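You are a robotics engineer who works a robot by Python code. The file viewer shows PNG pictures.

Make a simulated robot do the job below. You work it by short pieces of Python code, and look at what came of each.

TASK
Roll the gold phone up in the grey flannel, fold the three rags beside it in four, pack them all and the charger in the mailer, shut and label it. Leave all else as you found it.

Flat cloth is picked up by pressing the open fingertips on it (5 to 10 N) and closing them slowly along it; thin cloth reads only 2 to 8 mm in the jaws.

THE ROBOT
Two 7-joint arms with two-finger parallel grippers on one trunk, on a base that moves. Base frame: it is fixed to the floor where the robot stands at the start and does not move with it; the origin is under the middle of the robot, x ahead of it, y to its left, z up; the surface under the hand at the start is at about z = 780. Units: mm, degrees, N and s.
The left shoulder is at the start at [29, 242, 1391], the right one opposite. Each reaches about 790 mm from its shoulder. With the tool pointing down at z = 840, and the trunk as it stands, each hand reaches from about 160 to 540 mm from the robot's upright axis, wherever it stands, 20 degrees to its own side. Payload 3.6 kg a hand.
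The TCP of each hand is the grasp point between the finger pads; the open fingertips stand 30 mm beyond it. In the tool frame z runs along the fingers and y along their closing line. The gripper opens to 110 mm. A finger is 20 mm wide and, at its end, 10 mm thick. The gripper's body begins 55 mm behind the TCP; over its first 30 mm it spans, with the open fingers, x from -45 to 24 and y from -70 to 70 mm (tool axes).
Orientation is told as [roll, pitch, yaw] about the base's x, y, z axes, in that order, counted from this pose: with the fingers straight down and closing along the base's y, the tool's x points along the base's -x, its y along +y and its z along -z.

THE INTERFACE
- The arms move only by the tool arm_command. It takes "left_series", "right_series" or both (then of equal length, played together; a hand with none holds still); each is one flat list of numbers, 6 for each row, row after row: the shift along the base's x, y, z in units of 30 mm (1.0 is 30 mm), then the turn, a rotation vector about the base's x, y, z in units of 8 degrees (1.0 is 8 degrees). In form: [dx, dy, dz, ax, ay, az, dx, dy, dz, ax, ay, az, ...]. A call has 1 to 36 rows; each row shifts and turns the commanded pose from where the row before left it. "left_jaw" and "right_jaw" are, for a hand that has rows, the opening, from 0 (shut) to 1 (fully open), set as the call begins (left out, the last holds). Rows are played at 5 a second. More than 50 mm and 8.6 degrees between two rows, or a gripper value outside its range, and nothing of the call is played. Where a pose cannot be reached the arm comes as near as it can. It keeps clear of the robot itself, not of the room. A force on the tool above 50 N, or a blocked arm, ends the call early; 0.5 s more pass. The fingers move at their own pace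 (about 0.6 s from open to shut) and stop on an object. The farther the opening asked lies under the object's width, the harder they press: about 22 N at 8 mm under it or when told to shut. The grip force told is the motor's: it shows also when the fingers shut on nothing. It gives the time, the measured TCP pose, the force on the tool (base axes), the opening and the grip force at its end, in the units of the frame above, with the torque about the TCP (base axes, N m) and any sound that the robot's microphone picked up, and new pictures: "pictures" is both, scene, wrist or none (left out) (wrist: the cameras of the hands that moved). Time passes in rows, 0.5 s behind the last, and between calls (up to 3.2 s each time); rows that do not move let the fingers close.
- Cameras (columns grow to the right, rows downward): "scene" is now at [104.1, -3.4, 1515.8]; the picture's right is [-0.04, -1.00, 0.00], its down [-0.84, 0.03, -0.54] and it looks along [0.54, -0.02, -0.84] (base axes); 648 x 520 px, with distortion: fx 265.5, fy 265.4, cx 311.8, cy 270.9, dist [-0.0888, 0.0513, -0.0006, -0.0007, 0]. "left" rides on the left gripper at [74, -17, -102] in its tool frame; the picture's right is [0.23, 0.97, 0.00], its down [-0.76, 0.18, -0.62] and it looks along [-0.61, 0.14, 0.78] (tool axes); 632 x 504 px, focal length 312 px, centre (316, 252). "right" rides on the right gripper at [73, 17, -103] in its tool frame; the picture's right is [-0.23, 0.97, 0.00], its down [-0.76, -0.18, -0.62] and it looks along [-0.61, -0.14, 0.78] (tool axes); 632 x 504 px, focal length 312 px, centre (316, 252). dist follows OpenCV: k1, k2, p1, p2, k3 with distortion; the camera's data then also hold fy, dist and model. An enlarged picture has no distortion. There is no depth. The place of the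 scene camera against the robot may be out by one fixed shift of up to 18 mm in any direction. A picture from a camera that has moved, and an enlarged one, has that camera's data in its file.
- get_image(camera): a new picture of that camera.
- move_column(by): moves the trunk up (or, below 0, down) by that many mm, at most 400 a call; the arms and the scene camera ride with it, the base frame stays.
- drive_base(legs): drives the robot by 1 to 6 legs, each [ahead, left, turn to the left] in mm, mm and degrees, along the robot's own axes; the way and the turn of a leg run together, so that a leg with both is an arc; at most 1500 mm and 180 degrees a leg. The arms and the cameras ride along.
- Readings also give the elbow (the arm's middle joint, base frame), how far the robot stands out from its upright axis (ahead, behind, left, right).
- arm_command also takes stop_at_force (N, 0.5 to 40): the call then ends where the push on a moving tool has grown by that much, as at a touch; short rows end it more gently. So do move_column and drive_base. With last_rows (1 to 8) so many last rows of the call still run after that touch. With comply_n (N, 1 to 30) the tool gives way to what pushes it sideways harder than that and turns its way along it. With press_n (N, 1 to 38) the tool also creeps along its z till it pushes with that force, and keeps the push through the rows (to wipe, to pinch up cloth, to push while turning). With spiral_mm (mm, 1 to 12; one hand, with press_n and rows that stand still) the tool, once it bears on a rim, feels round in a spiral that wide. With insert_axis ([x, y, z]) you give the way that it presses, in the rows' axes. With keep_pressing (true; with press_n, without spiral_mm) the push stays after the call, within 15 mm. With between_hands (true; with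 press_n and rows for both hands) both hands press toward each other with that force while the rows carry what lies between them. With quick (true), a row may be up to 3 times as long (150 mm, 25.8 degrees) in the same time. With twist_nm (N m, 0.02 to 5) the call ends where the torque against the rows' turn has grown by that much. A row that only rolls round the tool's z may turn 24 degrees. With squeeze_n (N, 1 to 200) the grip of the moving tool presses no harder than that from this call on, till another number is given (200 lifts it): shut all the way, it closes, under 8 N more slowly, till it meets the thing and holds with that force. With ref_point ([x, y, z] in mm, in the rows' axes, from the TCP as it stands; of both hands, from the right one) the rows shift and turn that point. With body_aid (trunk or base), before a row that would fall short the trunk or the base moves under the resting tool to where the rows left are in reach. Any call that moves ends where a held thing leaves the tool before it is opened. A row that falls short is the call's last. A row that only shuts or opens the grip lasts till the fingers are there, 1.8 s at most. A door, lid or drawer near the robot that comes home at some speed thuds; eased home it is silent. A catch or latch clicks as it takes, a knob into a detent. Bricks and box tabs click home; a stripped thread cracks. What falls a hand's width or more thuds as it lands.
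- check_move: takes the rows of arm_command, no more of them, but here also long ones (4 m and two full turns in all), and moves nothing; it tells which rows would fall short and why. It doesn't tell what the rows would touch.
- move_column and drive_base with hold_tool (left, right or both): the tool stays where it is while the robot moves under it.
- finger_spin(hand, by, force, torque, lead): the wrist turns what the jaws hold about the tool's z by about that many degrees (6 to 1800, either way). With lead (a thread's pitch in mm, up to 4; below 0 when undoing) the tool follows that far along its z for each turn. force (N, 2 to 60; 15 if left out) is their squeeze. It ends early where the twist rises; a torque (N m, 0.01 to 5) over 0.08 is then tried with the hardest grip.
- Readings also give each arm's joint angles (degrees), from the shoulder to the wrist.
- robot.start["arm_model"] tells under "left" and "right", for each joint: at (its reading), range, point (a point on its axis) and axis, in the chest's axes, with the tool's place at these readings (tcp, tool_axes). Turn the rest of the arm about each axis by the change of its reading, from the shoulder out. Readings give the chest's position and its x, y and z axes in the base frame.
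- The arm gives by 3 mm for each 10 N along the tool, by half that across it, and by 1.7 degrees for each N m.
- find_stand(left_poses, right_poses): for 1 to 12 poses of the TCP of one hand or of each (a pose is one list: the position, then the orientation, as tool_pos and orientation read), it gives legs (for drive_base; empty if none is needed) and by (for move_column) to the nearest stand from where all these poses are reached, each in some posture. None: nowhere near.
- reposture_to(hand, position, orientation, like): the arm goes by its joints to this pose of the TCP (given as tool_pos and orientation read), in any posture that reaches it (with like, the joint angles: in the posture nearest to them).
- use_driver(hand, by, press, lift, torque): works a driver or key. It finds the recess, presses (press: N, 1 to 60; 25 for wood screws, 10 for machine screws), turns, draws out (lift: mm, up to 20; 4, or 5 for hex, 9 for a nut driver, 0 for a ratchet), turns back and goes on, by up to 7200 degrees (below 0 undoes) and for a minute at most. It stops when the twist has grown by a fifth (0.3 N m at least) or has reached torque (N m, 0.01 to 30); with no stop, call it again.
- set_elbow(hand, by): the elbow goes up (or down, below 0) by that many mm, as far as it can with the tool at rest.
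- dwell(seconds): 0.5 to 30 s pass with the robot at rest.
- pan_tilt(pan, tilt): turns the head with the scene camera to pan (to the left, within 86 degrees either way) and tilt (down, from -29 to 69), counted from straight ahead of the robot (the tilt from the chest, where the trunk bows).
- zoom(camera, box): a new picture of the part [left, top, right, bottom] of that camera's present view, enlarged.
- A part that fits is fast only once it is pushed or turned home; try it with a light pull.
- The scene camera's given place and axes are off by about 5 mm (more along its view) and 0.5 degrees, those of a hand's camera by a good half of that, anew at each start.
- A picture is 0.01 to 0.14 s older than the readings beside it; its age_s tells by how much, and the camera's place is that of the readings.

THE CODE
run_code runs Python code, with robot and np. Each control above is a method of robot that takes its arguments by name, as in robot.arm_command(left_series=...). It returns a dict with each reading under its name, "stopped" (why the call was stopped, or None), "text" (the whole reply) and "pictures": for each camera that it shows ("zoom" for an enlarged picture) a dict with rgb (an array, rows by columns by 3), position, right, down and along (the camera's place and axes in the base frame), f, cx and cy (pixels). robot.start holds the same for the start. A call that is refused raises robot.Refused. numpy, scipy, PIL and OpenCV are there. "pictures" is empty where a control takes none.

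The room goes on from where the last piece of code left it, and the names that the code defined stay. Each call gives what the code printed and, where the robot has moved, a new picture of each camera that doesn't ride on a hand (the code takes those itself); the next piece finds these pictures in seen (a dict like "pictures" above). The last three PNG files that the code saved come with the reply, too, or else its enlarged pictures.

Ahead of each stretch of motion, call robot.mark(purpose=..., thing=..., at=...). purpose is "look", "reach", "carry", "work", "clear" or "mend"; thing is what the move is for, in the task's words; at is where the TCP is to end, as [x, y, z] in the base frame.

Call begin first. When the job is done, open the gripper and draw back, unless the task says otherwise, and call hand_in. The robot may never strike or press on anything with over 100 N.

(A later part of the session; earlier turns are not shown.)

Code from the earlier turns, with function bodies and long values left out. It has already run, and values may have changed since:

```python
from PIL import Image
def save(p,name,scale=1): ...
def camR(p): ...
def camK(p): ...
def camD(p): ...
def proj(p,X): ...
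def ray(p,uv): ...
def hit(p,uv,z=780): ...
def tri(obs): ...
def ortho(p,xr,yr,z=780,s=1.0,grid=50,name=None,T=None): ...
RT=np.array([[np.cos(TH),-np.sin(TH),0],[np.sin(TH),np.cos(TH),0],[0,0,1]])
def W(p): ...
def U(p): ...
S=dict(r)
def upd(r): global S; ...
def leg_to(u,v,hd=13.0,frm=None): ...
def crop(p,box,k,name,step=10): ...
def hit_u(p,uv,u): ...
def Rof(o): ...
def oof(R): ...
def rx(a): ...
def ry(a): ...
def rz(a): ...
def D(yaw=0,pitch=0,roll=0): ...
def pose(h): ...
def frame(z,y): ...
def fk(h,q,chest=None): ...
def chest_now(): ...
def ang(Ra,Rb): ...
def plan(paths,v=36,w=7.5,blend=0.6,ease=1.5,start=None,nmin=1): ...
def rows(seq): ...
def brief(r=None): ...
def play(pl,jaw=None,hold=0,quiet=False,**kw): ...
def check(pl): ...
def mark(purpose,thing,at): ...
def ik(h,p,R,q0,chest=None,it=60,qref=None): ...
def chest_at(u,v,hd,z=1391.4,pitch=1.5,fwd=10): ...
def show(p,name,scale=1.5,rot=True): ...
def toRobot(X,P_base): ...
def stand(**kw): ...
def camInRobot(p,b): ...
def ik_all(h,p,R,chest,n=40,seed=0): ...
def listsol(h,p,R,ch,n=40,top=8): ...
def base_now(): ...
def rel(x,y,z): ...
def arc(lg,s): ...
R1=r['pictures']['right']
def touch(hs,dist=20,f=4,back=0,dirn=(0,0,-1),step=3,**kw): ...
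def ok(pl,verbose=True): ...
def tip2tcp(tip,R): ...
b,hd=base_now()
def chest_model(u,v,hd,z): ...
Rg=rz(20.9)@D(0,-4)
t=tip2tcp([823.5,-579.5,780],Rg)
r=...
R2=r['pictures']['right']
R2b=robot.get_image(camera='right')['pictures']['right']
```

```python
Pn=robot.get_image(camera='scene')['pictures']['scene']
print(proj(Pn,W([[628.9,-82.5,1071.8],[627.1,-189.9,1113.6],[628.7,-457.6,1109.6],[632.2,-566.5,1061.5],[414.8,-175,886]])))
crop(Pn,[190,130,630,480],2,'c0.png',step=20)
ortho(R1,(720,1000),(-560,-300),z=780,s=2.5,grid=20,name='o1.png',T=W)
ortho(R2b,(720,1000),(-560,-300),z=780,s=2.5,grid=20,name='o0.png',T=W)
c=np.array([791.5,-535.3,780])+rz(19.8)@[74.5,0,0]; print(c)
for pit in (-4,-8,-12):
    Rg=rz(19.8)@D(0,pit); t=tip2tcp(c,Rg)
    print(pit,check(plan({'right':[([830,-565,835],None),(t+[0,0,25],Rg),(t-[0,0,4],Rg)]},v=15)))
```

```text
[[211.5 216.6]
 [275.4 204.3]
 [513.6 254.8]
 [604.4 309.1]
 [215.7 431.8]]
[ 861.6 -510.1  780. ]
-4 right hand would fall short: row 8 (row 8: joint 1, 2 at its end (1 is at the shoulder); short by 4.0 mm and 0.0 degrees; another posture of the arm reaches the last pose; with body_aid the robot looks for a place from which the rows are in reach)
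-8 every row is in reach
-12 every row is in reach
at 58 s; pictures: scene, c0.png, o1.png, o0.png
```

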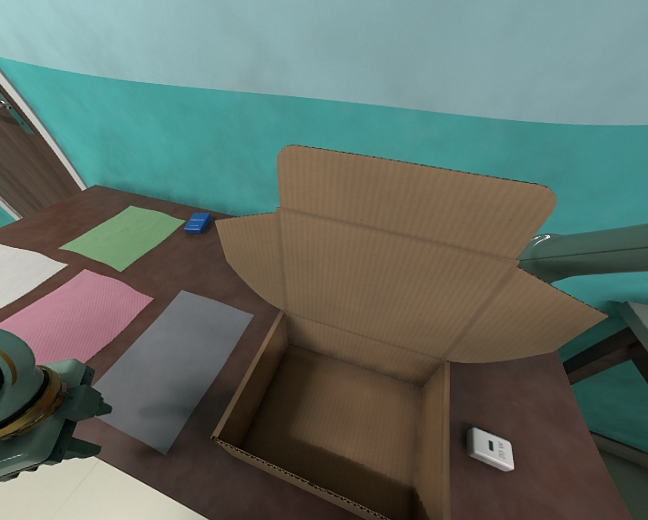

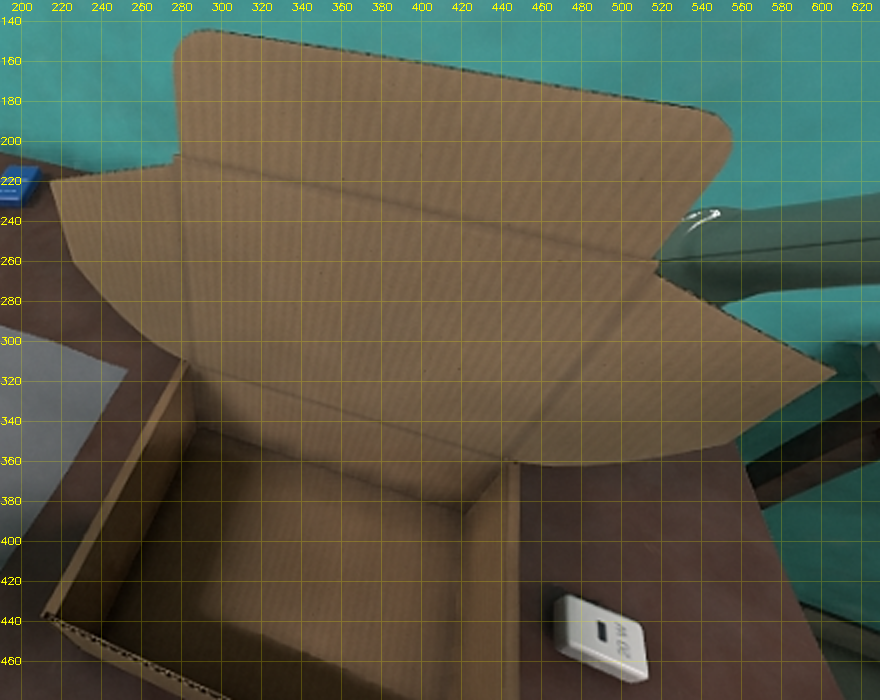

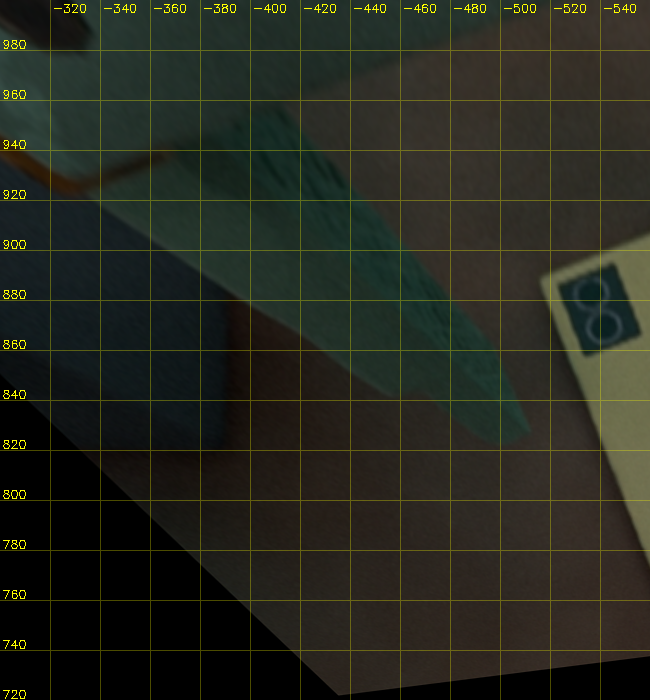

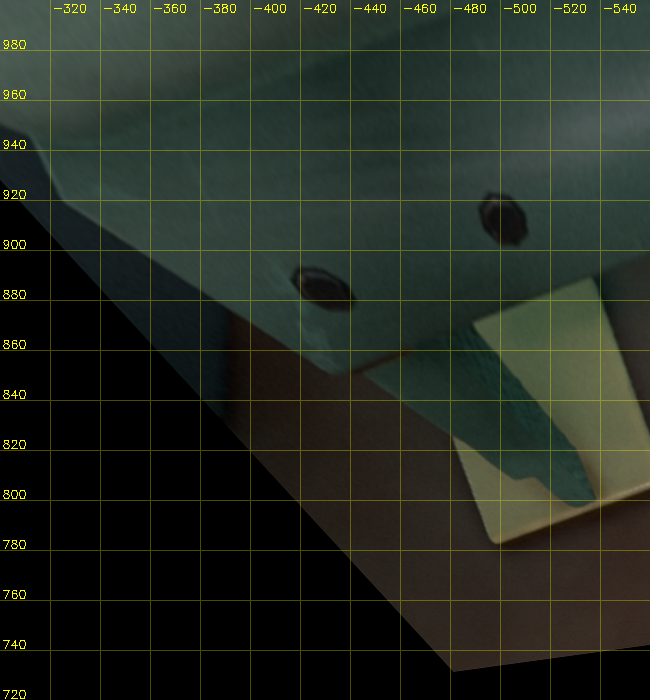

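```python
Rg=rz(19.8)@D(0,-9); t=tip2tcp(c,Rg)
mark("mend","gold phone",t)
pl=plan({'right':[([828,-567,836],None),(t+[0,0,24],Rg)]},v=22)
if ok(pl):
    r=play(pl,pictures='wrist'); R3=r['pictures']['right']
    ortho(R3,(740,960),(-620,-400),z=789,s=3,grid=20,name='o0.png',T=W)
```

```text
t=59.3 stop=None base=[ 191.4 -394.2],19.5 chest=[ 253.1 -369.8 1146.5]
 l: p=[367.8  21.8 855. ] o=[  0.1   0.  -55.2] F=[0.1 0.1 0. ] T=[-0.02, 0.01, 0.0] open=44.8 g=0.0 q=[30, 84, -42, 141, 99, -97, 11] el=[ 123.  167. 1100.]
 r: p=[ 857.  -511.3  833.5] o=[-0.2 -8.8 20. ] F=[ 0.   0.2 -0.5] T=[-0.01, -0.01, 0.01] open=92.1 g=0.1 q=[-61, 145, 31, 80, 127, -47, 41] el=[ 652. -662. 1203.]
 right joints allow a turn about the tool's z of: [130.0, -220.0]
at 59 s; pictures: scene, o0.png
```

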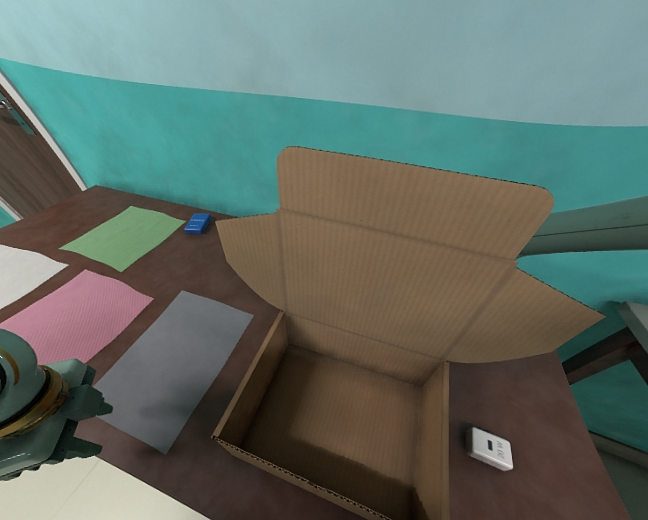

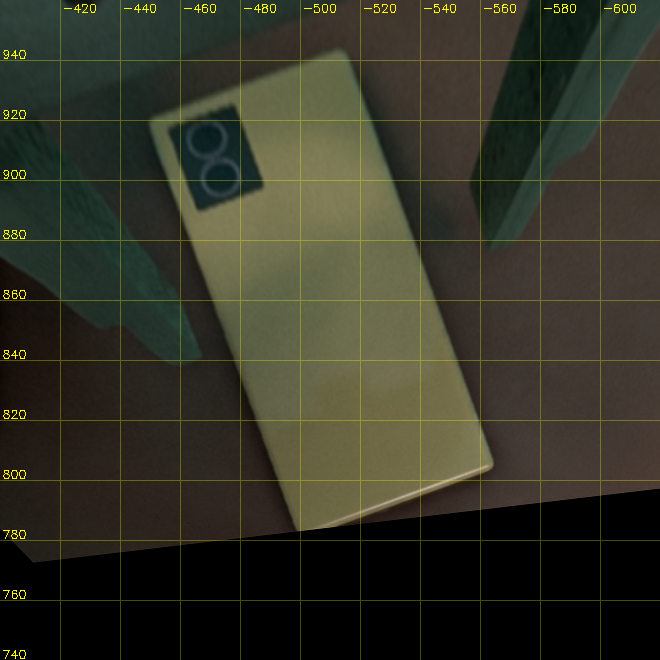

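```python
mark("reach","gold phone",t)
if ok(plan({'right':[(t-[0,0,3],None)]},v=6)):
    r=touch('right',28,3,back=1.5,step=4)
def grip(jaw,n=1,quiet=False,**kw):
    a={}
    for h,j in jaw.items(): a[h+'_series']=[0.]*6*n; a[h+'_jaw']=float(np.clip(j/110,0,1))
    r=upd(robot.arm_command(**a,**kw))
    if not quiet: brief(r)
    return r
if pose('right')[0][2]<815:
    r=grip({'right':55},pictures='wrist'); show(r['pictures']['right'],'r.png',1.3)
```

```text
t=61.6 stop=None base=[ 191.4 -394.2],19.5 chest=[ 253.  -369.8 1146.5]
 l: p=[367.7  21.8 855.1] o=[  0.1   0.  -55.2] F=[ 0.   0.1 -0.1] T=[-0.02, -0.01, 0.0] open=44.8 g=0.0 q=[30, 84, -42, 141, 99, -97, 11] el=[ 123.  167. 1100.]
 r: p=[ 857.7 -511.6  813.3] o=[-0.2 -8.8 20.1] F=[-0.1  0.1 -0.4] T=[-0.03, 0.01, 0.0] open=92.1 g=0.0 q=[-64, 146, 31, 78, 126, -45, 40] el=[ 655. -656. 1189.]
 right joints allow a turn about the tool's z of: [130.0, -210.0] | a touch in row 7; it went on from row 8
t=62.2 stop=None base=[ 191.4 -394.2],19.5 chest=[ 253.1 -369.9 1146.5]
 l: p=[367.7  21.8 855. ] o=[  0.1   0.  -55.2] F=[0.2 0.1 0.1] T=[-0.01, 0.02, 0.0] open=44.8 g=0.1 q=[30, 84, -42, 141, 99, -97, 11] el=[ 123.  167. 1100.]
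 r: p=[ 857.7 -511.6  813.8] o=[-0.1 -8.8 20.1] F=[-0.4 -0.3 -0.7] T=[0.03, -0.05, 0.01] open=71.8 g=21.8 q=[-64, 146, 31, 78, 126, -45, 40] el=[ 655. -657. 1189.]
 left_mean force: [0.11, 0.13, 0.05] | right_mean force: [-0.09, 0.08, -0.41] | right joints allow a turn about the tool's z of: [130.0, -210.0]
at 62 s; pictures: scene, r.png
```

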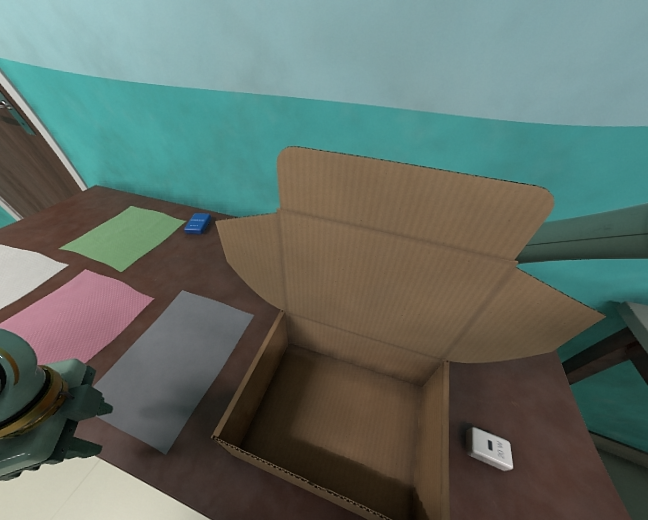

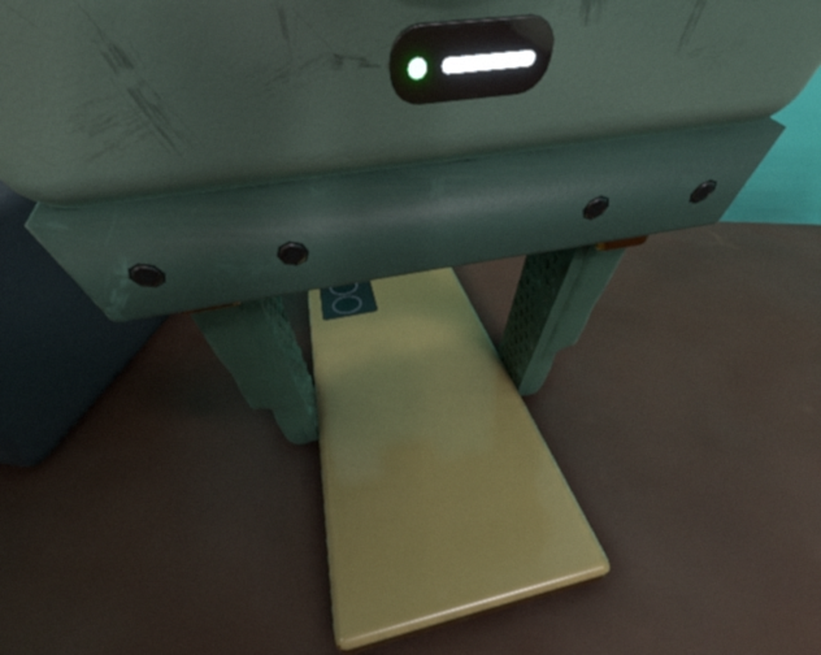

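```python
def sim(h,seq,q=None,ch=None,pr=True,every=1):
    q=S[h+'_joint angles'] if q is None else q
    for i,(p,R) in enumerate(seq[1:]):
        q,e,a,P=ik(h,p,R,q,ch)
        if pr and (i%every==0 or i==len(seq)-2): print(p.round(),q.round(),round(e),'el',P[3].round())
    return q
Rg=pose('right')[1]
pl=plan({'right':[([845,-530,850],None),([760,-680,875],None),([610,-715,870],rz(25)@D(0,-9))]},v=[18,34,34])
print(check(pl)); qe=sim('right',pl['right'])
def swivel(h,q,ch=None,n=12,step=8):
    p,R,_,_=fk(h,q,ch)
    for sg in(1,-1):
        qq=np.array(q,float); prev=None
        for i in range(n):
            t,Rt,P,A=fk(h,qq,ch); J=np.vstack([np.cross(A,t-P).T/300,A.T]); nv=np.linalg.svd(J)[2][-1]
            if prev is None: nv=nv*np.sign(nv[0])*sg
            elif nv@prev<0: nv=-nv
            prev=nv; qq,e,a,P=ik(h,p,R,qq+nv*step*2,ch); print(sg,qq.round(),round(e),P[3].round())
swivel('right',qe,n=7)
```

```text
every row is in reach
[ 856. -514.  819.] [-63. 145.  31.  79. 126. -46.  41.] 0 el [ 654. -661. 1192.]
[ 851. -521.  832.] [-60. 143.  30.  82. 125. -46.  41.] 0 el [ 649. -670. 1204.]
[ 844. -531.  845.] [-57. 141.  29.  85. 124. -47.  42.] 0 el [ 643. -683. 1216.]
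[ 832. -553.  853.] [-53. 138.  26.  90. 122. -47.  43.] 0 el [ 633. -704. 1226.]
[ 817. -580.  858.] [-49. 133.  23.  95. 119. -46.  43.] 0 el [ 618. -731. 1233.]
[ 800. -609.  863.] [-44. 128.  19. 100. 116. -47.  43.] 0 el [ 600. -758. 1236.]
[ 784. -637.  868.] [-38. 122.  15. 103. 113. -49.  42.] 0 el [ 579. -786. 1237.]
[ 767. -664.  872.] [-30. 116.   9. 107. 110. -51.  41.] 0 el [ 554. -813. 1232.]
[ 744. -682.  874.] [-20. 111.   1. 111. 107. -55.  42.] 0 el [ 526. -839. 1224.]
[ 713. -691.  873.] [ -4. 107. -14. 118. 102. -57.  43.] 0 el [ 499. -857. 1219.]
[ 681. -698.  872.] [  7. 110. -29. 124.  98. -52.  43.] 0 el [ 481. -861. 1236.]
[ 649. -706.  871.] [ 12. 115. -39. 129.  93. -44.  43.] 0 el [ 468. -858. 1260.]
[ 620. -713.  870.] [ 16. 119. -47. 134.  87. -39.  43.] 0 el [ 455. -855. 1277.]
[ 610. -715.  870.] [ 17. 120. -50. 136.  85. -37.  44.] 0 el [ 451. -854. 1282.]
1 [ 28. 116. -56. 136.  87. -45.  43.] 0 [ 432. -871. 1259.]
1 [ 39. 113. -64. 136.  89. -52.  43.] 0 [ 417. -883. 1237.]
1 [ 51. 112. -73. 136.  90. -58.  43.] 0 [ 405. -891. 1217.]
1 [ 63. 111. -81. 136.  92. -63.  43.] 0 [ 394. -897. 1197.]
1 [ 75. 110. -91. 136.  93. -68.  43.] 0 [ 385. -901. 1178.]
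1 [  87.  111. -100.  136.   94.  -74.   43.] 0 [ 376. -903. 1158.]
1 [  99.  112. -109.  136.   95.  -79.   44.] 0 [ 368. -904. 1137.]
-1 [  6. 125. -45. 136.  81. -28.  46.] 0 [ 472. -832. 1304.]
-1 [ -2. 130. -42. 136.  75. -19.  50.] 0 [ 494. -806. 1322.]
-1 [ -7. 134. -41. 136.  66. -13.  58.] 0 [ 510. -785. 1332.]
-1 [-10. 137. -41. 136.  56. -10.  68.] 0 [ 520. -772. 1337.]
-1 [-12. 139. -40. 136.  45.  -8.  79.] 0 [ 526. -763. 1339.]
-1 [-13. 140. -40. 136.  34.  -7.  90.] 0 [ 530. -757. 1341.]
-1 [-14. 141. -40. 136.  22.  -6. 102.] 0 [ 533. -752. 1342.]
at 62 s; pictures: scene
```

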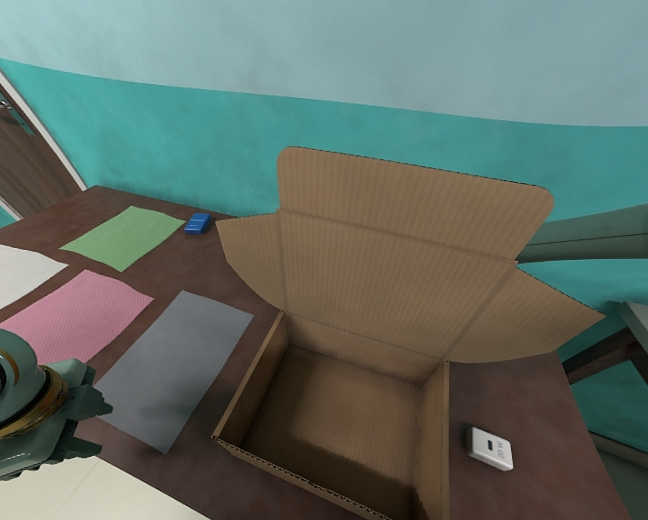

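```python
pl=plan({'right':[([845,-530,850],None),([735,-700,885],None)]},v=[18,34])
qa=sim('right',pl['right'],pr=False); print(qa.round())
for T_,yw in [([610,-745,885],30),([600,-780,890],40),([620,-720,880],30)]:
  for seed in ([0,45,-15,130,95,-125,60],[-15,55,0,130,90,-110,60]):
    qb,e,a,P=ik('right',np.array(T_,float),rz(yw)@D(0,-9),seed,it=200); print(T_,qb.round(),round(e),P[3].round())
T_=np.array([605,-760,885.]); Rb=rz(35)@D(0,-9)
qb,e,a,P=ik('right',T_,Rb,[0,45,-15,130,95,-125,60],it=200); print(qb.round(),e)
for s in np.linspace(0,1,9):
    p,R,P,A=fk('right',qa+(qb-qa)*s); print(round(s,2),p.round(),np.round(R[:,2],2).tolist(),P[3].round())
```

```text
[ -8. 109.  -9. 113. 108. -58.  40.]
[610, -745, 885] [ -37.   51.   52.  133.  109. -118.   39.] 0 [ 325. -874. 1010.]
[610, -745, 885] [ -44.   54.   54.  133.  107. -110.   37.] 0 [ 325. -884. 1034.]
[600, -780, 890] [ -41.   48.   59.  129.  113. -119.   21.] 0 [ 305. -872. 1014.]
[600, -780, 890] [ -47.   50.   61.  129.  112. -112.   19.] 0 [ 303. -881. 1035.]
[620, -720, 880] [ -33.   54.   45.  133.  107. -117.   44.] 0 [ 347. -874. 1008.]
[620, -720, 880] [ -40.   58.   48.  133.  105. -109.   42.] 0 [ 349. -885. 1034.]
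[ -39.   49.   55.  131.  110. -117.   30.] 0.01063420350049175
0.0 [ 735. -700.  885.] [0.14, 0.05, -0.99] [ 506. -852. 1224.]
0.12 [ 717. -672.  874.] [0.09, 0.12, -0.99] [ 502. -863. 1188.]
0.25 [ 702. -654.  870.] [0.06, 0.17, -0.98] [ 491. -872. 1152.]
0.38 [ 688. -647.  870.] [0.04, 0.21, -0.98] [ 474. -879. 1119.]
0.5 [ 676. -651.  872.] [0.04, 0.23, -0.97] [ 451. -883. 1088.]
0.62 [ 664. -665.  875.] [0.06, 0.23, -0.97] [ 423. -885. 1062.]
0.75 [ 650. -689.  878.] [0.09, 0.21, -0.97] [ 390. -884. 1040.]
0.88 [ 631. -721.  881.] [0.11, 0.16, -0.98] [ 354. -880. 1023.]
1.0 [ 605. -760.  885.] [0.13, 0.09, -0.99] [ 315. -873. 1011.]
at 62 s; pictures: none, as the robot has not moved
```

```python
mark("carry","gold phone",[500,26,815])
pl=plan({'right':[([845,-530,850],None),([735,-715,890],None)]},v=[18,34])
if ok(pl):
    r=play(pl)
    qa=np.array(S['right_joint angles'])
    path=np.array([fk('right',qa+(qb-qa)*s)[0] for s in np.linspace(0,1,9)]); print(path.round())
    if path[:,1].max()<-640 and S['right_opening']>68:
        r=upd(robot.reposture_to(hand='right',position=W(T_).tolist(),orientation=oof(RT@Rb).tolist(),like=[float(x) for x in qb])); brief(r)
        r=upd(robot.move_column(by=95)); brief(r)
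show(robot.get_image(camera='right')['pictures']['right'],'r.png',1.2)
```

```text
t=65.5 stop=None base=[ 191.4 -394.2],19.5 chest=[ 253.1 -370.  1146.5]
 l: p=[367.8  21.6 855.1] o=[  0.1   0.  -55.2] F=[0.2 0.1 0. ] T=[-0.01, 0.02, 0.0] open=44.8 g=0.0 q=[30, 84, -42, 141, 99, -97, 11] el=[ 123.  167. 1100.]
 r: p=[ 735.  -715.8  891.3] o=[ 0.2 -8.7 20. ] F=[ 0.2 -0.  -2. ] T=[0.01, 0.05, 0.02] open=71.8 g=22.1 q=[-2, 109, -15, 112, 111, -57, 35] el=[ 498. -855. 1231.]
 right joints allow a turn about the tool's z of: [190.0, -210.0]
[[ 735. -716.  892.]
 [ 717. -680.  877.]
 [ 701. -656.  871.]
 [ 688. -644.  870.]
 [ 675. -645.  871.]
 [ 664. -659.  874.]
 [ 650. -683.  877.]
 [ 631. -718.  880.]
 [ 605. -760.  885.]]
t=68.6 stop=None base=[ 191.4 -394.2],19.5 chest=[ 253.1 -370.  1146.3]
 l: p=[367.7  21.6 855.1] o=[  0.1   0.  -55.2] F=[0.2 0.3 0.2] T=[-0.04, 0.03, -0.01] open=44.8 g=0.1 q=[30, 84, -42, 141, 99, -97, 11] el=[ 123.  167. 1100.]
 r: p=[ 604.8 -759.3  884.8] o=[ 0.  -9.1 35.1] F=[-0.1  0.  -2. ] T=[-0.02, 0.0, 0.02] open=71.8 g=21.9 q=[-42, 51, 56, 131, 110, -114, 29] el=[ 313. -878. 1023.]
t=70.3 stop=None base=[ 191.4 -394.2],19.5 chest=[ 225.6 -379.8 1240.3]
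 l: p=[368.1  21.5 949.5] o=[  0.    0.1 -55.3] F=[ 0.2 -0.   0.3] T=[0.01, 0.03, 0.0] open=44.8 g=0.0 q=[34, 79, -46, 136, 102, -103, 10] el=[ 114.  157. 1175.]
 r: p=[ 605.9 -759.5  979.4] o=[ 0.1 -9.1 35.1] F=[ 0.1 -0.  -2. ] T=[-0.03, 0.02, 0.01] open=71.8 g=21.7 q=[-56, 61, 57, 127, 106, -100, 28] el=[ 322. -906. 1164.]
at 70 s; pictures: scene, r.png
```

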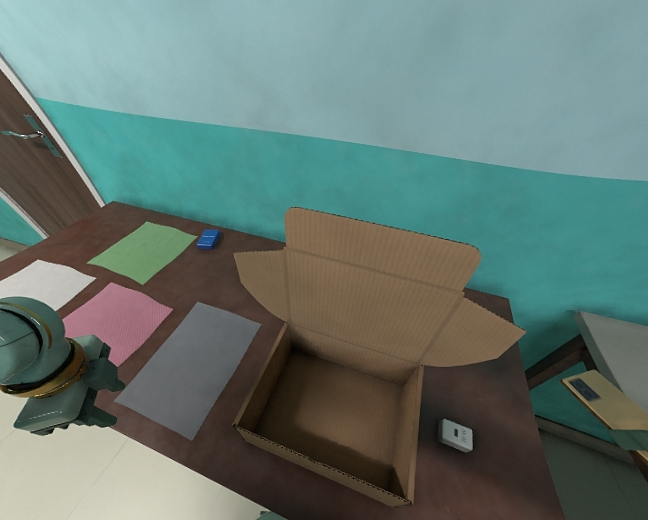

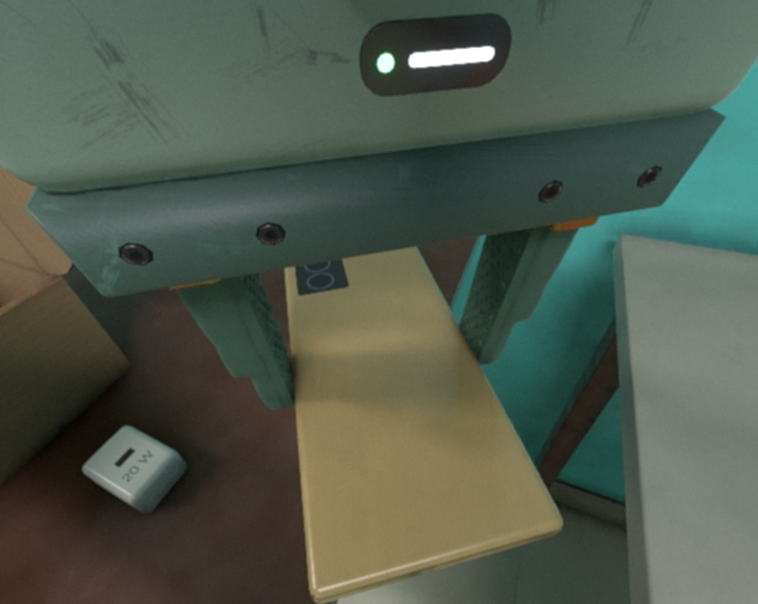

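```python
lg=leg_to(125,45,13)
for s in np.linspace(0,1,6):
    b_,h_=arc(lg,s); print(b_.round(),round(h_),(b_+rz(h_)@[268,-482,0]).round())
mark("carry","gold phone",[476,30,815])
r=upd(robot.drive_base(legs=[lg])); brief(r)
r=upd(robot.pan_tilt(pan=0,tilt=52))
P11=r['pictures']['scene']
ortho(P11,(300,750),(-250,300),s=2,grid=50,name='o0.png',T=W)
```

```text
[ 191. -394.    0.] 20 [ 605. -759.    0.]
[ 166. -309.    0.] 16 [ 554. -701.    0.]
[ 147. -221.    0.] 12 [ 507. -639.    0.]
[ 134. -133.    0.] 8 [ 465. -574.    0.]
[126. -44.   0.] 4 [ 426. -507.    0.]
[125.  45.   0.] 0 [ 393. -437.    0.]
t=73.7 stop=None base=[127.5  38.6],-0.6 chest=[ 163.8   37.5 1240.5]
 l: p=[436.6 365.  950. ] o=[  0.1   0.1 -75.5] F=[ 0.1 -0.   0. ] T=[0.0, 0.01, 0.0] open=44.8 g=0.1 q=[34, 79, -46, 136, 102, -103, 10] el=[ 246.  580. 1175.]
 r: p=[ 389.9 -450.2  980.1] o=[ 0.1 -9.1 14.9] F=[ 0.2 -0.1 -2.1] T=[0.01, 0.06, 0.01] open=71.8 g=21.8 q=[-56, 61, 57, 127, 107, -100, 28] el=[  73. -489. 1164.]
at 75 s; pictures: scene, o0.png
```

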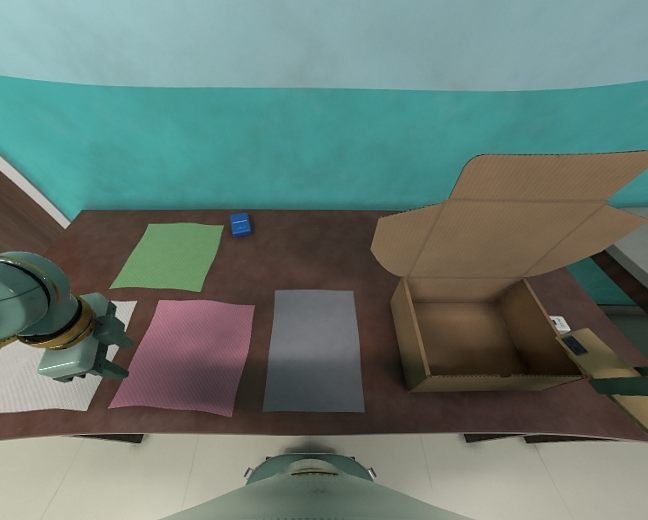

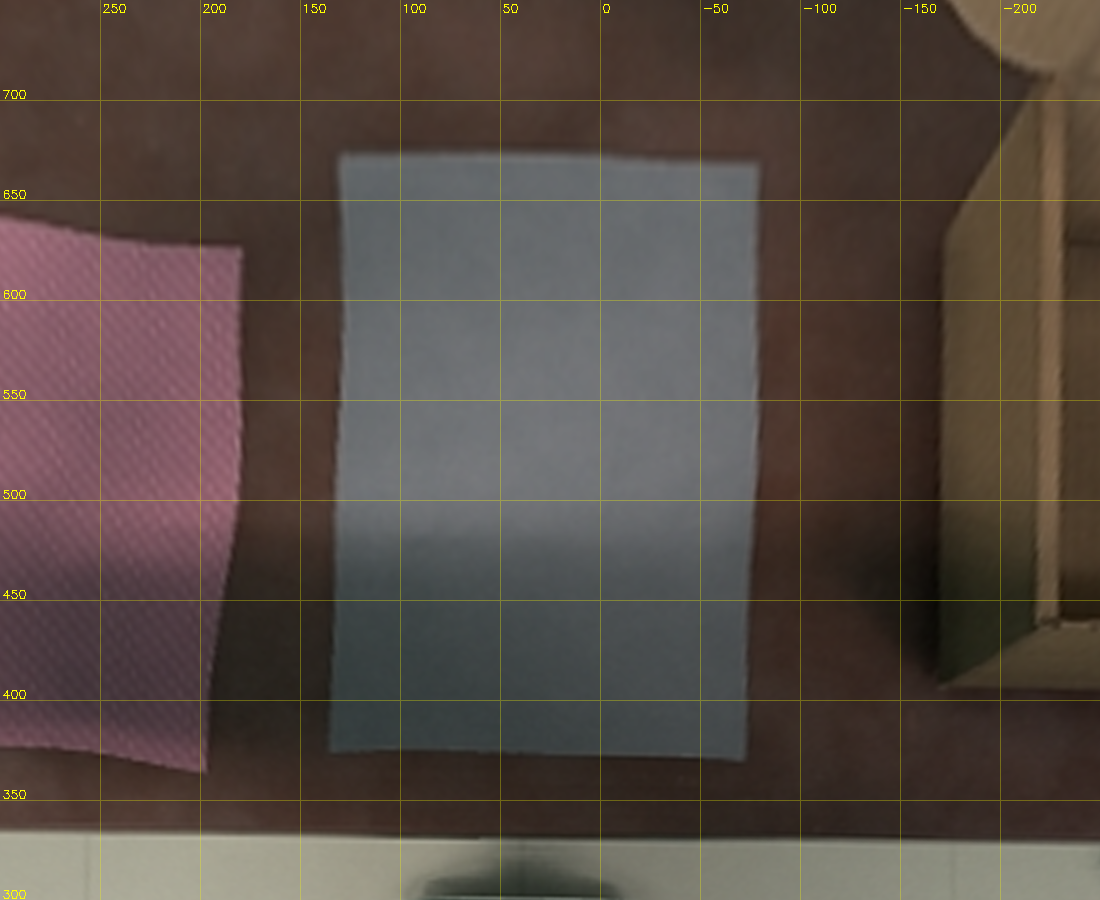

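```python
T_=np.array([470,10,905.]); Rb=rz(89.3)@D(0,-8.8)
qa=np.array(S['right_joint angles'])
for seed in ([20,15,-45,110,75,-140,10],[35,25,-60,110,90,-130,20]):
    qb,e,a,P=ik('right',T_,Rb,seed,it=200); print(qb.round(),e,P[3].round())
for s in np.linspace(0,1,11):
    p,R,P,A=fk('right',qa+(qb-qa)*s); print(round(s,2),p.round(),np.round(R[:,2],2).tolist(),P[3].round())
pl=plan({'right':[([450,-100,965],rz(70)@D(0,-8.8)),(T_,Rb)]}); print(check(pl)); sim('right',pl['right'],every=2)
```

```text
[  27.    6.  -45.  115.   97. -158.   37.] 0.02750949995276132 [ 314. -221.  955.]
[  42.   17.  -61.  115.   94. -133.   33.] 0.00437069182701239 [ 370. -274.  998.]
0.0 [ 389. -451.  981.] [0.15, 0.04, -0.99] [  73. -489. 1164.]
0.1 [ 380. -433.  944.] [0.11, 0.11, -0.99] [  70. -477. 1129.]
0.2 [ 379. -401.  910.] [0.07, 0.2, -0.98] [  77. -461. 1091.]
0.3 [ 387. -357.  881.] [0.03, 0.28, -0.96] [  93. -443. 1055.]
0.4 [ 401. -303.  861.] [-0.01, 0.35, -0.94] [ 119. -423. 1023.]
0.5 [ 418. -244.  852.] [-0.05, 0.4, -0.92] [ 152. -401.  996.]
0.6 [ 436. -183.  852.] [-0.09, 0.42, -0.9] [ 192. -377.  977.]
0.7 [ 450. -124.  861.] [-0.12, 0.4, -0.91] [ 236. -352.  968.]
0.8 [460. -71. 875.] [-0.12, 0.34, -0.93] [ 282. -326.  968.]
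0.9 [466. -26. 890.] [-0.09, 0.26, -0.96] [ 327. -300.  979.]
1.0 [470.  10. 905.] [0.0, 0.15, -0.99] [ 370. -274.  998.]
every row is in reach
[ 392. -439.  979.] [-56.  62.  56. 129. 106. -99.  28.] 0 el [  77. -491. 1166.]
[ 403. -371.  976.] [-54.  70.  49. 137. 102. -95.  31.] 0 el [ 114. -506. 1181.]
[ 416. -301.  973.] [-53.  87.  40. 142.  96. -84.  36.] 0 el [ 190. -518. 1220.]
[ 428. -230.  970.] [-57. 110.  38. 142.  90. -70.  43.] 7 el [ 298. -493. 1275.]
[ 440. -160.  968.] [-63. 129.  45. 140.  89. -63.  47.] 0 el [ 386. -435. 1297.]
[452. -91. 958.] [-64. 145.  48. 134.  90. -57.  44.] 15 el [ 437. -369. 1312.]
[463. -29. 926.] [-64. 145.  52. 126.  89. -56.  38.] 104 el [ 438. -368. 1314.]
[470.  10. 905.] [-64. 145.  54. 122.  89. -54.  33.] 157 el [ 438. -367. 1315.]
at 75 s; pictures: scene
```

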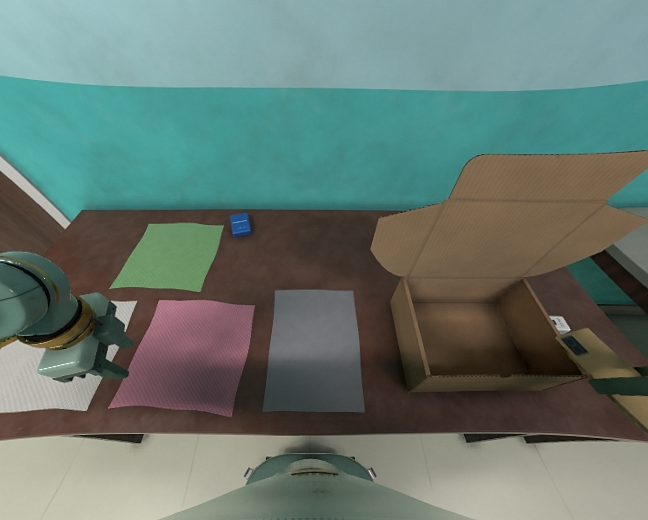

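```python
b,hd=base_now(); ch=chest_model(b[0],b[1],hd,1340)
p0,Ra=pose('right'); p0=p0+[0,0,100]
T_=np.array([470,10,890.])
for seed in (S['right_joint angles'],[-42,51,56,131,110,-114,29]):
    q,e,a,P=ik('right',p0,Ra,seed,ch,it=200); print('start',q.round(),P[3].round())
    pl=plan({'right':[([400,-400,975],None),([450,-80,955],rz(70)@D(0,-8.8)),(T_,Rb)]},start={'right':(p0,Ra)}); sim('right',pl['right'],q=q,ch=ch,every=2)
```

```text
start [-56.  65.  54. 125. 106. -99.  28.] [  74. -495. 1267.]
[ 391. -446. 1069.] [-55.  65.  51. 125. 104. -97.  28.] 0 el [  76. -495. 1266.]
[ 397. -416. 1008.] [-52.  70.  34. 124.  90. -82.  30.] 0 el [  98. -501. 1265.]
[ 405. -365.  973.] [-39.  86.   5. 125.  77. -63.  38.] 0 el [ 169. -515. 1306.]
[ 416. -295.  968.] [ -7.  66. -18. 129.  79. -91.  36.] 0 el [ 164. -484. 1199.]
[ 427. -224.  964.] [   7.   53.  -31.  129.   79. -105.   36.] 0 el [ 198. -446. 1143.]
[ 438. -154.  960.] [  16.   42.  -41.  126.   79. -115.   35.] 0 el [ 238. -397. 1104.]
[450. -84. 952.] [  23.   30.  -49.  120.   79. -121.   30.] 0 el [ 274. -342. 1081.]
[462. -25. 916.] [  25.   20.  -54.  107.   72. -116.   15.] 0 el [ 292. -288. 1066.]
[470.  10. 890.] [  27.   14.  -57.   97.   68. -110.    4.] 0 el [ 303. -255. 1063.]
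start [ -41.   59.   47.  125.  108. -112.   32.] [  76. -480. 1222.]
[ 391. -446. 1069.] [ -40.   58.   44.  125.  106. -111.   31.] 0 el [  76. -479. 1217.]
[ 397. -416. 1008.] [ -34.   56.   28.  124.   92. -102.   30.] 0 el [  82. -468. 1192.]
[ 405. -365.  973.] [-26.  55.  11. 125.  83. -99.  31.] 0 el [ 101. -461. 1172.]
[ 416. -295.  968.] [ -12.   54.   -7.  129.   80. -103.   33.] 0 el [ 140. -454. 1152.]
[ 427. -224.  964.] [   1.   47.  -23.  129.   80. -113.   34.] 0 el [ 181. -423. 1117.]
[ 438. -154.  960.] [  11.   37.  -35.  126.   80. -121.   33.] 0 el [ 223. -379. 1086.]
[450. -84. 952.] [  18.   26.  -44.  120.   79. -126.   29.] 0 el [ 259. -326. 1067.]
[462. -25. 916.] [  21.   17.  -49.  107.   71. -120.   13.] 0 el [ 276. -275. 1056.]
[470.  10. 890.] [  24.   11.  -53.   97.   66. -113.    2.] 0 el [ 289. -244. 1055.]
at 75 s; pictures: none, as the robot has not moved
```

```python
mark("carry","gold phone",[476,29,815])
r=upd(robot.move_column(by=100))
r=upd(robot.set_elbow(hand='right',by=-70)); brief(r)
pl=plan({'right':[([400,-395,978],None),([452,-80,955],rz(70)@D(0,-8.8)),([474,24,862],Rb)]})
q=sim('right',pl['right'],every=3)
if ok(pl) and q[1]<60:
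    r=play(pl,pictures='both'); R4=r['pictures']['right']; show(R4,'r.png',1.4)
    ortho(R4,(340,620),(-120,180),z=781,s=3,grid=20,name='o0.png',T=W)
```

```text
t=77.7 stop=None base=[127.4  38.3],-0.6 chest=[ 142.5   37.  1340.7]
 l: p=[ 436.7  364.4 1050.1] o=[  0.1   0.1 -75.6] F=[ 0.3 -0.2  0. ] T=[0.01, 0.05, 0.01] open=44.8 g=0.0 q=[38, 76, -53, 131, 103, -104, 10] el=[ 240.  575. 1271.]
 r: p=[ 389.8 -450.7 1079.8] o=[ 0.  -9.1 14.9] F=[ 0.2 -0.1 -2. ] T=[0.01, 0.05, 0.01] open=71.8 g=22.0 q=[-32, 54, 42, 125, 110, -122, 35] el=[  81. -469. 1191.]
[ 391. -445. 1070.] [ -31.   53.   40.  125.  108. -121.   35.] 0 el [  82. -466. 1185.]
[ 400. -393.  986.] [ -23.   44.   21.  124.   87. -114.   33.] 0 el [  86. -426. 1131.]
[ 417. -294.  971.] [ -12.   42.   -0.  129.   82. -117.   32.] 0 el [ 125. -412. 1108.]
[ 434. -191.  963.] [   2.   34.  -22.  128.   80. -126.   32.] 0 el [ 184. -371. 1076.]
[451. -88. 952.] [  14.   21.  -37.  119.   78. -132.   26.] 0 el [ 238. -303. 1053.]
[467.  -8. 890.] [  18.   10.  -46.   99.   63. -116.    3.] 0 el [ 262. -241. 1046.]
[474.  24. 862.] [  21.    6.  -50.   88.   58. -108.   -6.] 0 el [ 276. -217. 1050.]
t=81.7 stop=None base=[127.4  38.3],-0.6 chest=[ 142.8   37.4 1340.6]
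 l: p=[ 436.9  364.7 1050. ] o=[  0.1   0.1 -75.6] F=[ 0.1 -0.   0. ] T=[-0.01, 0.02, 0.01] open=44.8 g=0.0 q=[38, 76, -53, 131, 103, -104, 10] el=[ 240.  575. 1270.]
 r: p=[473.4  24.4 862.2] o=[-0.2 -8.5 89.4] F=[ 0.   0.  -2.1] T=[0.0, 0.0, 0.03] open=71.8 g=22.0 q=[21, 6, -50, 88, 58, -108, -5] el=[ 275. -216. 1049.]
 right joints allow a turn about the tool's z of: [70.0, -180.0]
at 82 s; pictures: scene, r.png, o0.png
```

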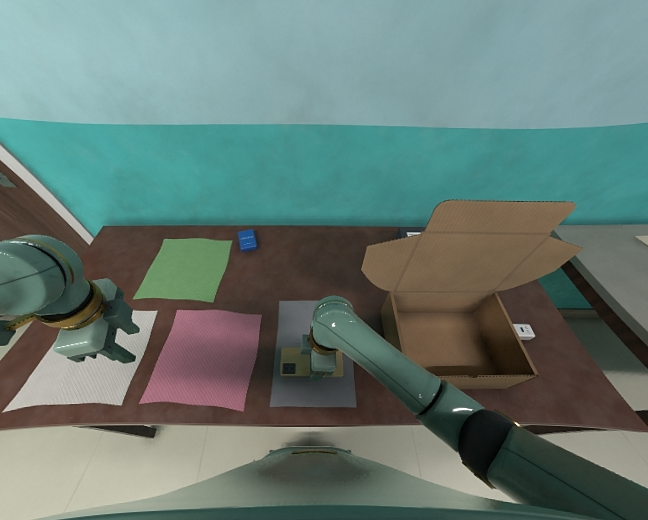

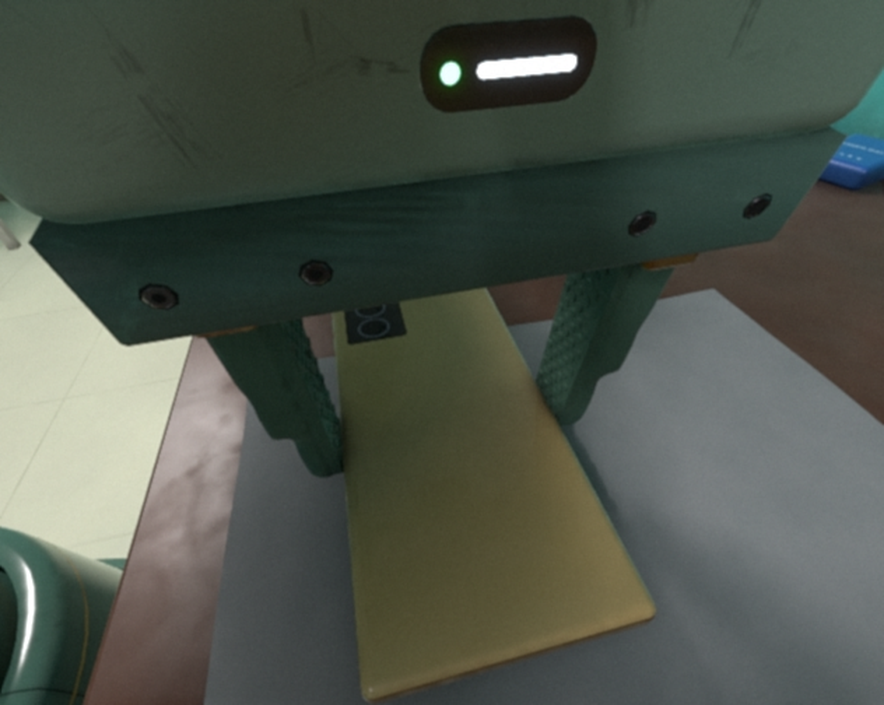

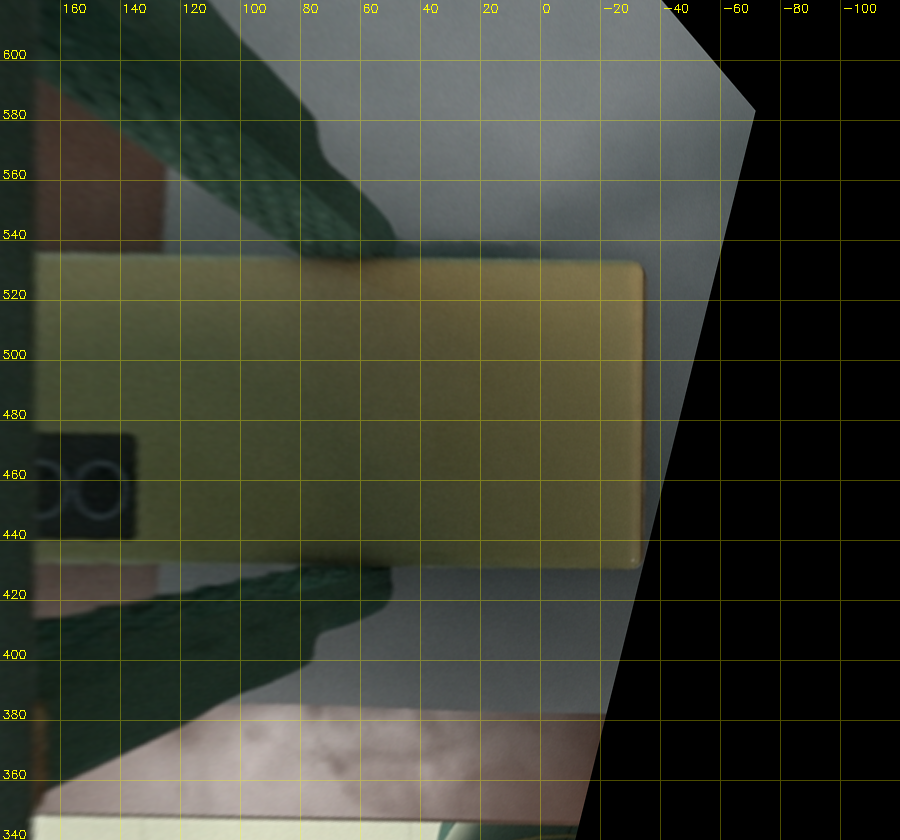

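```python
Rb=rz(88.6)@D(0,-8.8)
mark("carry","gold phone",[485,19,815])
pl=plan({'right':[([485,19,823],Rb)]},v=20)
if ok(pl):
    r=play(pl,quiet=True)
    r=touch('right',14,3,back=0,step=2.5)
    mark("clear","gold phone",[440,-20,860])
    r=grip({'right':84},quiet=True)
    r=play(plan({'right':[([485,17,850],None)]},v=25),pictures='both'); R5=r['pictures']['right']; show(R5,'r.png',1.4)
```

```text
t=84.7 stop=stopped in row 6 (right hand): the force on the tool changed by as much as was asked; the commanded pose now lies on the row's line, as far along as the tool got base=[127.4  38.3],-0.6 chest=[ 142.7   37.4 1340.6]
 l: p=[ 436.7  364.6 1050. ] o=[  0.1   0.1 -75.6] F=[-0.  -0.1  0.1] T=[0.01, -0.0, 0.01] open=44.8 g=0.1 q=[38, 76, -53, 131, 103, -104, 10] el=[ 240.  575. 1270.]
 r: p=[485.4  18.7 813.8] o=[ 0.3 -9.1 88.7] F=[ 0.2  0.1 -1.7] T=[-0.02, 0.01, 0.03] open=71.8 g=22.2 q=[22, 5, -51, 76, 53, -95, -15] el=[ 283. -212. 1052.]
 right joints allow a turn about the tool's z of: [70.0, -170.0] | stopped in row 6 (right hand): the force on the tool changed by as much as was asked; the commanded pose now lies on the row's line, as far along as the tool got
t=86.4 stop=None base=[127.4  38.3],-0.6 chest=[ 142.6   37.3 1340.6]
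 l: p=[ 436.7  364.6 1050. ] o=[  0.1   0.1 -75.6] F=[ 0.1 -0.2  0.1] T=[0.01, 0.01, 0.01] open=44.8 g=0.1 q=[38, 76, -53, 131, 103, -104, 10] el=[ 240.  575. 1271.]
 r: p=[485.2  17.2 850.5] o=[ 0.3 -9.1 88.7] F=[ 0.3  0.2 -0.1] T=[-0.02, 0.03, 0.01] open=83.6 g=0.0 q=[22, 6, -49, 85, 58, -104, -9] el=[ 282. -219. 1052.]
 right joints allow a turn about the tool's z of: [70.0, -180.0]
at 86 s; pictures: scene, r.png
```

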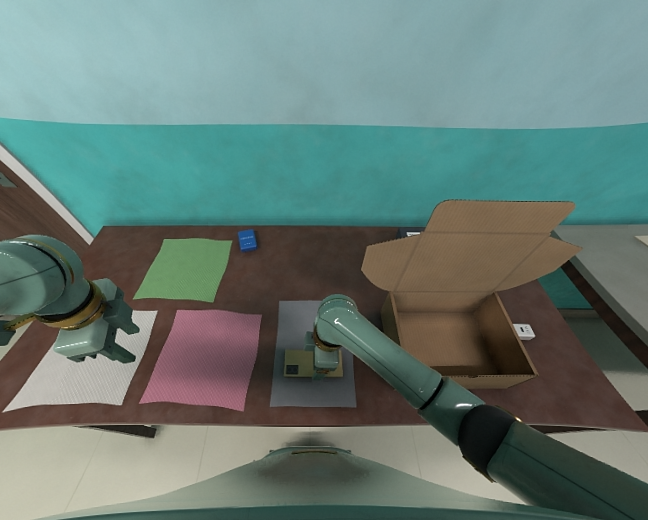

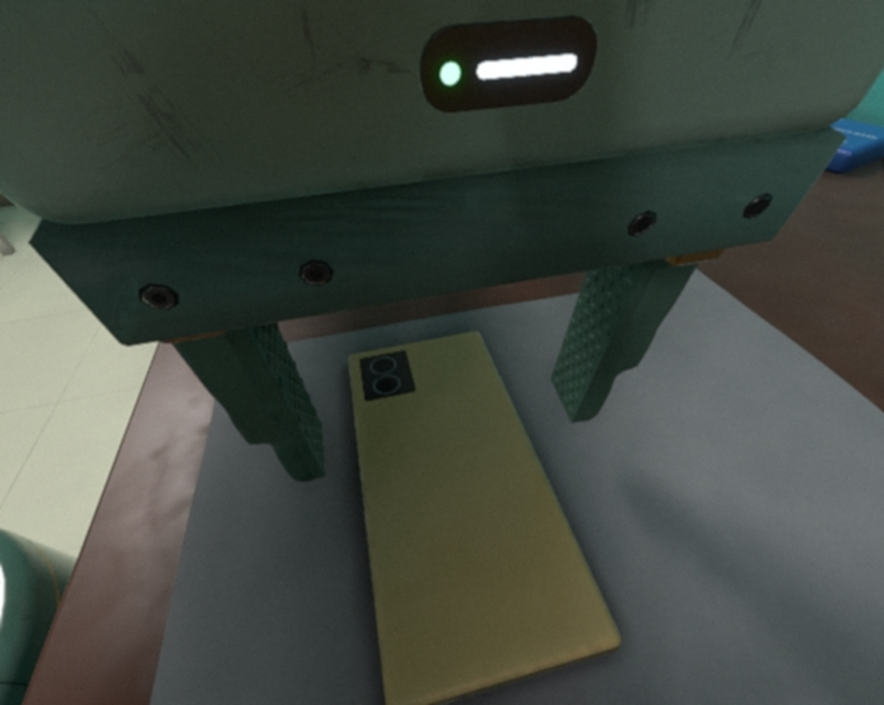

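```python
RL=D(-91.4); RR=D(88.6)
pl=plan({'left':[([425,200,930],D(-88)),([409,100,850],RL)],'right':[([440,-25,858],None),([405,-50,850],RR)]})
print(check(pl)); sim('left',pl['left'],every=2); sim('right',pl['right'],every=3)
```

```text
every row is in reach
[ 436.  355. 1043.] [  38.   74.  -54.  131.  102. -105.   11.] 0 el [ 246.  571. 1261.]
[ 432.  301. 1004.] [  37.   62.  -59.  130.   94. -109.   16.] 0 el [ 274.  543. 1211.]
[428. 244. 962.] [  35.   50.  -64.  126.   87. -112.   19.] 0 el [ 295.  501. 1162.]
[423. 188. 920.] [  33.   39.  -69.  119.   79. -112.   19.] 0 el [ 307.  453. 1122.]
[414. 134. 877.] [  31.   29.  -73.  109.   70. -110.   17.] 0 el [ 309.  402. 1090.]
[409. 100. 850.] [  29.   22.  -75.  101.   65. -106.   15.] 0 el [ 308.  369. 1076.]
[483.  15. 851.] [  22.    7.  -49.   85.   58. -104.   -9.] 0 el [ 280. -221. 1051.]
[460.  -6. 855.] [  18.   11.  -49.   93.   59. -107.   -7.] 0 el [ 259. -245. 1046.]
[436. -28. 857.] [  14.   15.  -49.  100.   59. -109.   -4.] 0 el [ 239. -267. 1043.]
[408. -48. 851.] [  11.   17.  -51.  103.   57. -117.    2.] 0 el [ 223. -273. 1041.]
[405. -50. 850.] [  11.   17.  -51.  104.   56. -117.    3.] 0 el [ 221. -273. 1041.]
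at 86 s; pictures: scene
```

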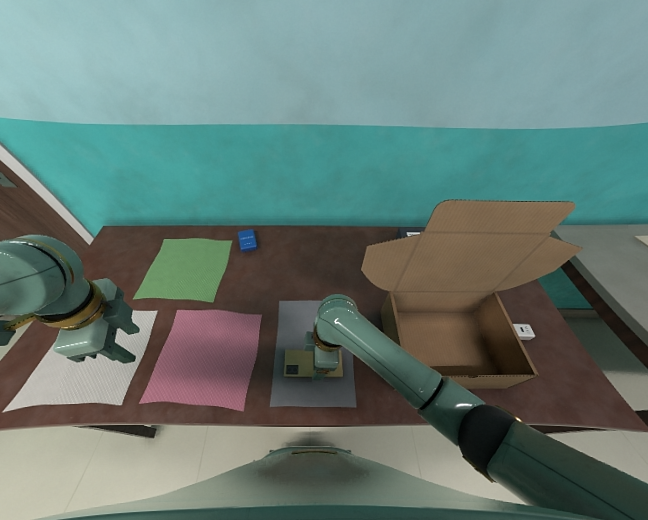

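```python
mark("reach","grey flannel's near hem",[407,25,812])
r=play(pl,jaw={'left':36,'right':36},pictures='wrist')
L=r['pictures']['left']; R_=r['pictures']['right']
a=ortho(L,(340,560),(-40,180),z=781,s=3,grid=20,T=W); b_=ortho(R_,(340,560),(-130,90),z=781,s=3,grid=20,T=W)
Image.fromarray(np.hstack([a,b_])).save('o0.png')
def two(r,name='w.png',k=1.1):
    ims=[r['pictures'][h]['rgb'][::-1,::-1] for h in('left','right') if h in r['pictures']]
    im=Image.fromarray(np.hstack(ims).astype(np.uint8)); im.resize((int(im.width*k),int(im.height*k)),Image.LANCZOS).save(name)
two(r)
```

```text
t=89.0 stop=None base=[127.4  38.3],-0.6 chest=[ 142.7   37.4 1340.2]
 l: p=[408.8  99.8 849.8] o=[  0.   -0.1 -91.5] F=[0.4 0.  0.4] T=[0.0, 0.06, 0.0] open=35.5 g=0.1 q=[30, 22, -75, 102, 66, -106, 15] el=[ 309.  370. 1076.]
 r: p=[404.6 -49.7 849.5] o=[-0.1 -0.2 88.6] F=[ 0.   0.1 -0.2] T=[-0.01, 0.02, 0.01] open=35.9 g=0.1 q=[11, 17, -51, 104, 56, -117, 3] el=[ 221. -275. 1040.]
 left joints allow a turn about the tool's z of: [200.0, -190.0] | right joints allow a turn about the tool's z of: [90.0, -200.0]
at 89 s; pictures: scene, o0.png, w.png
```

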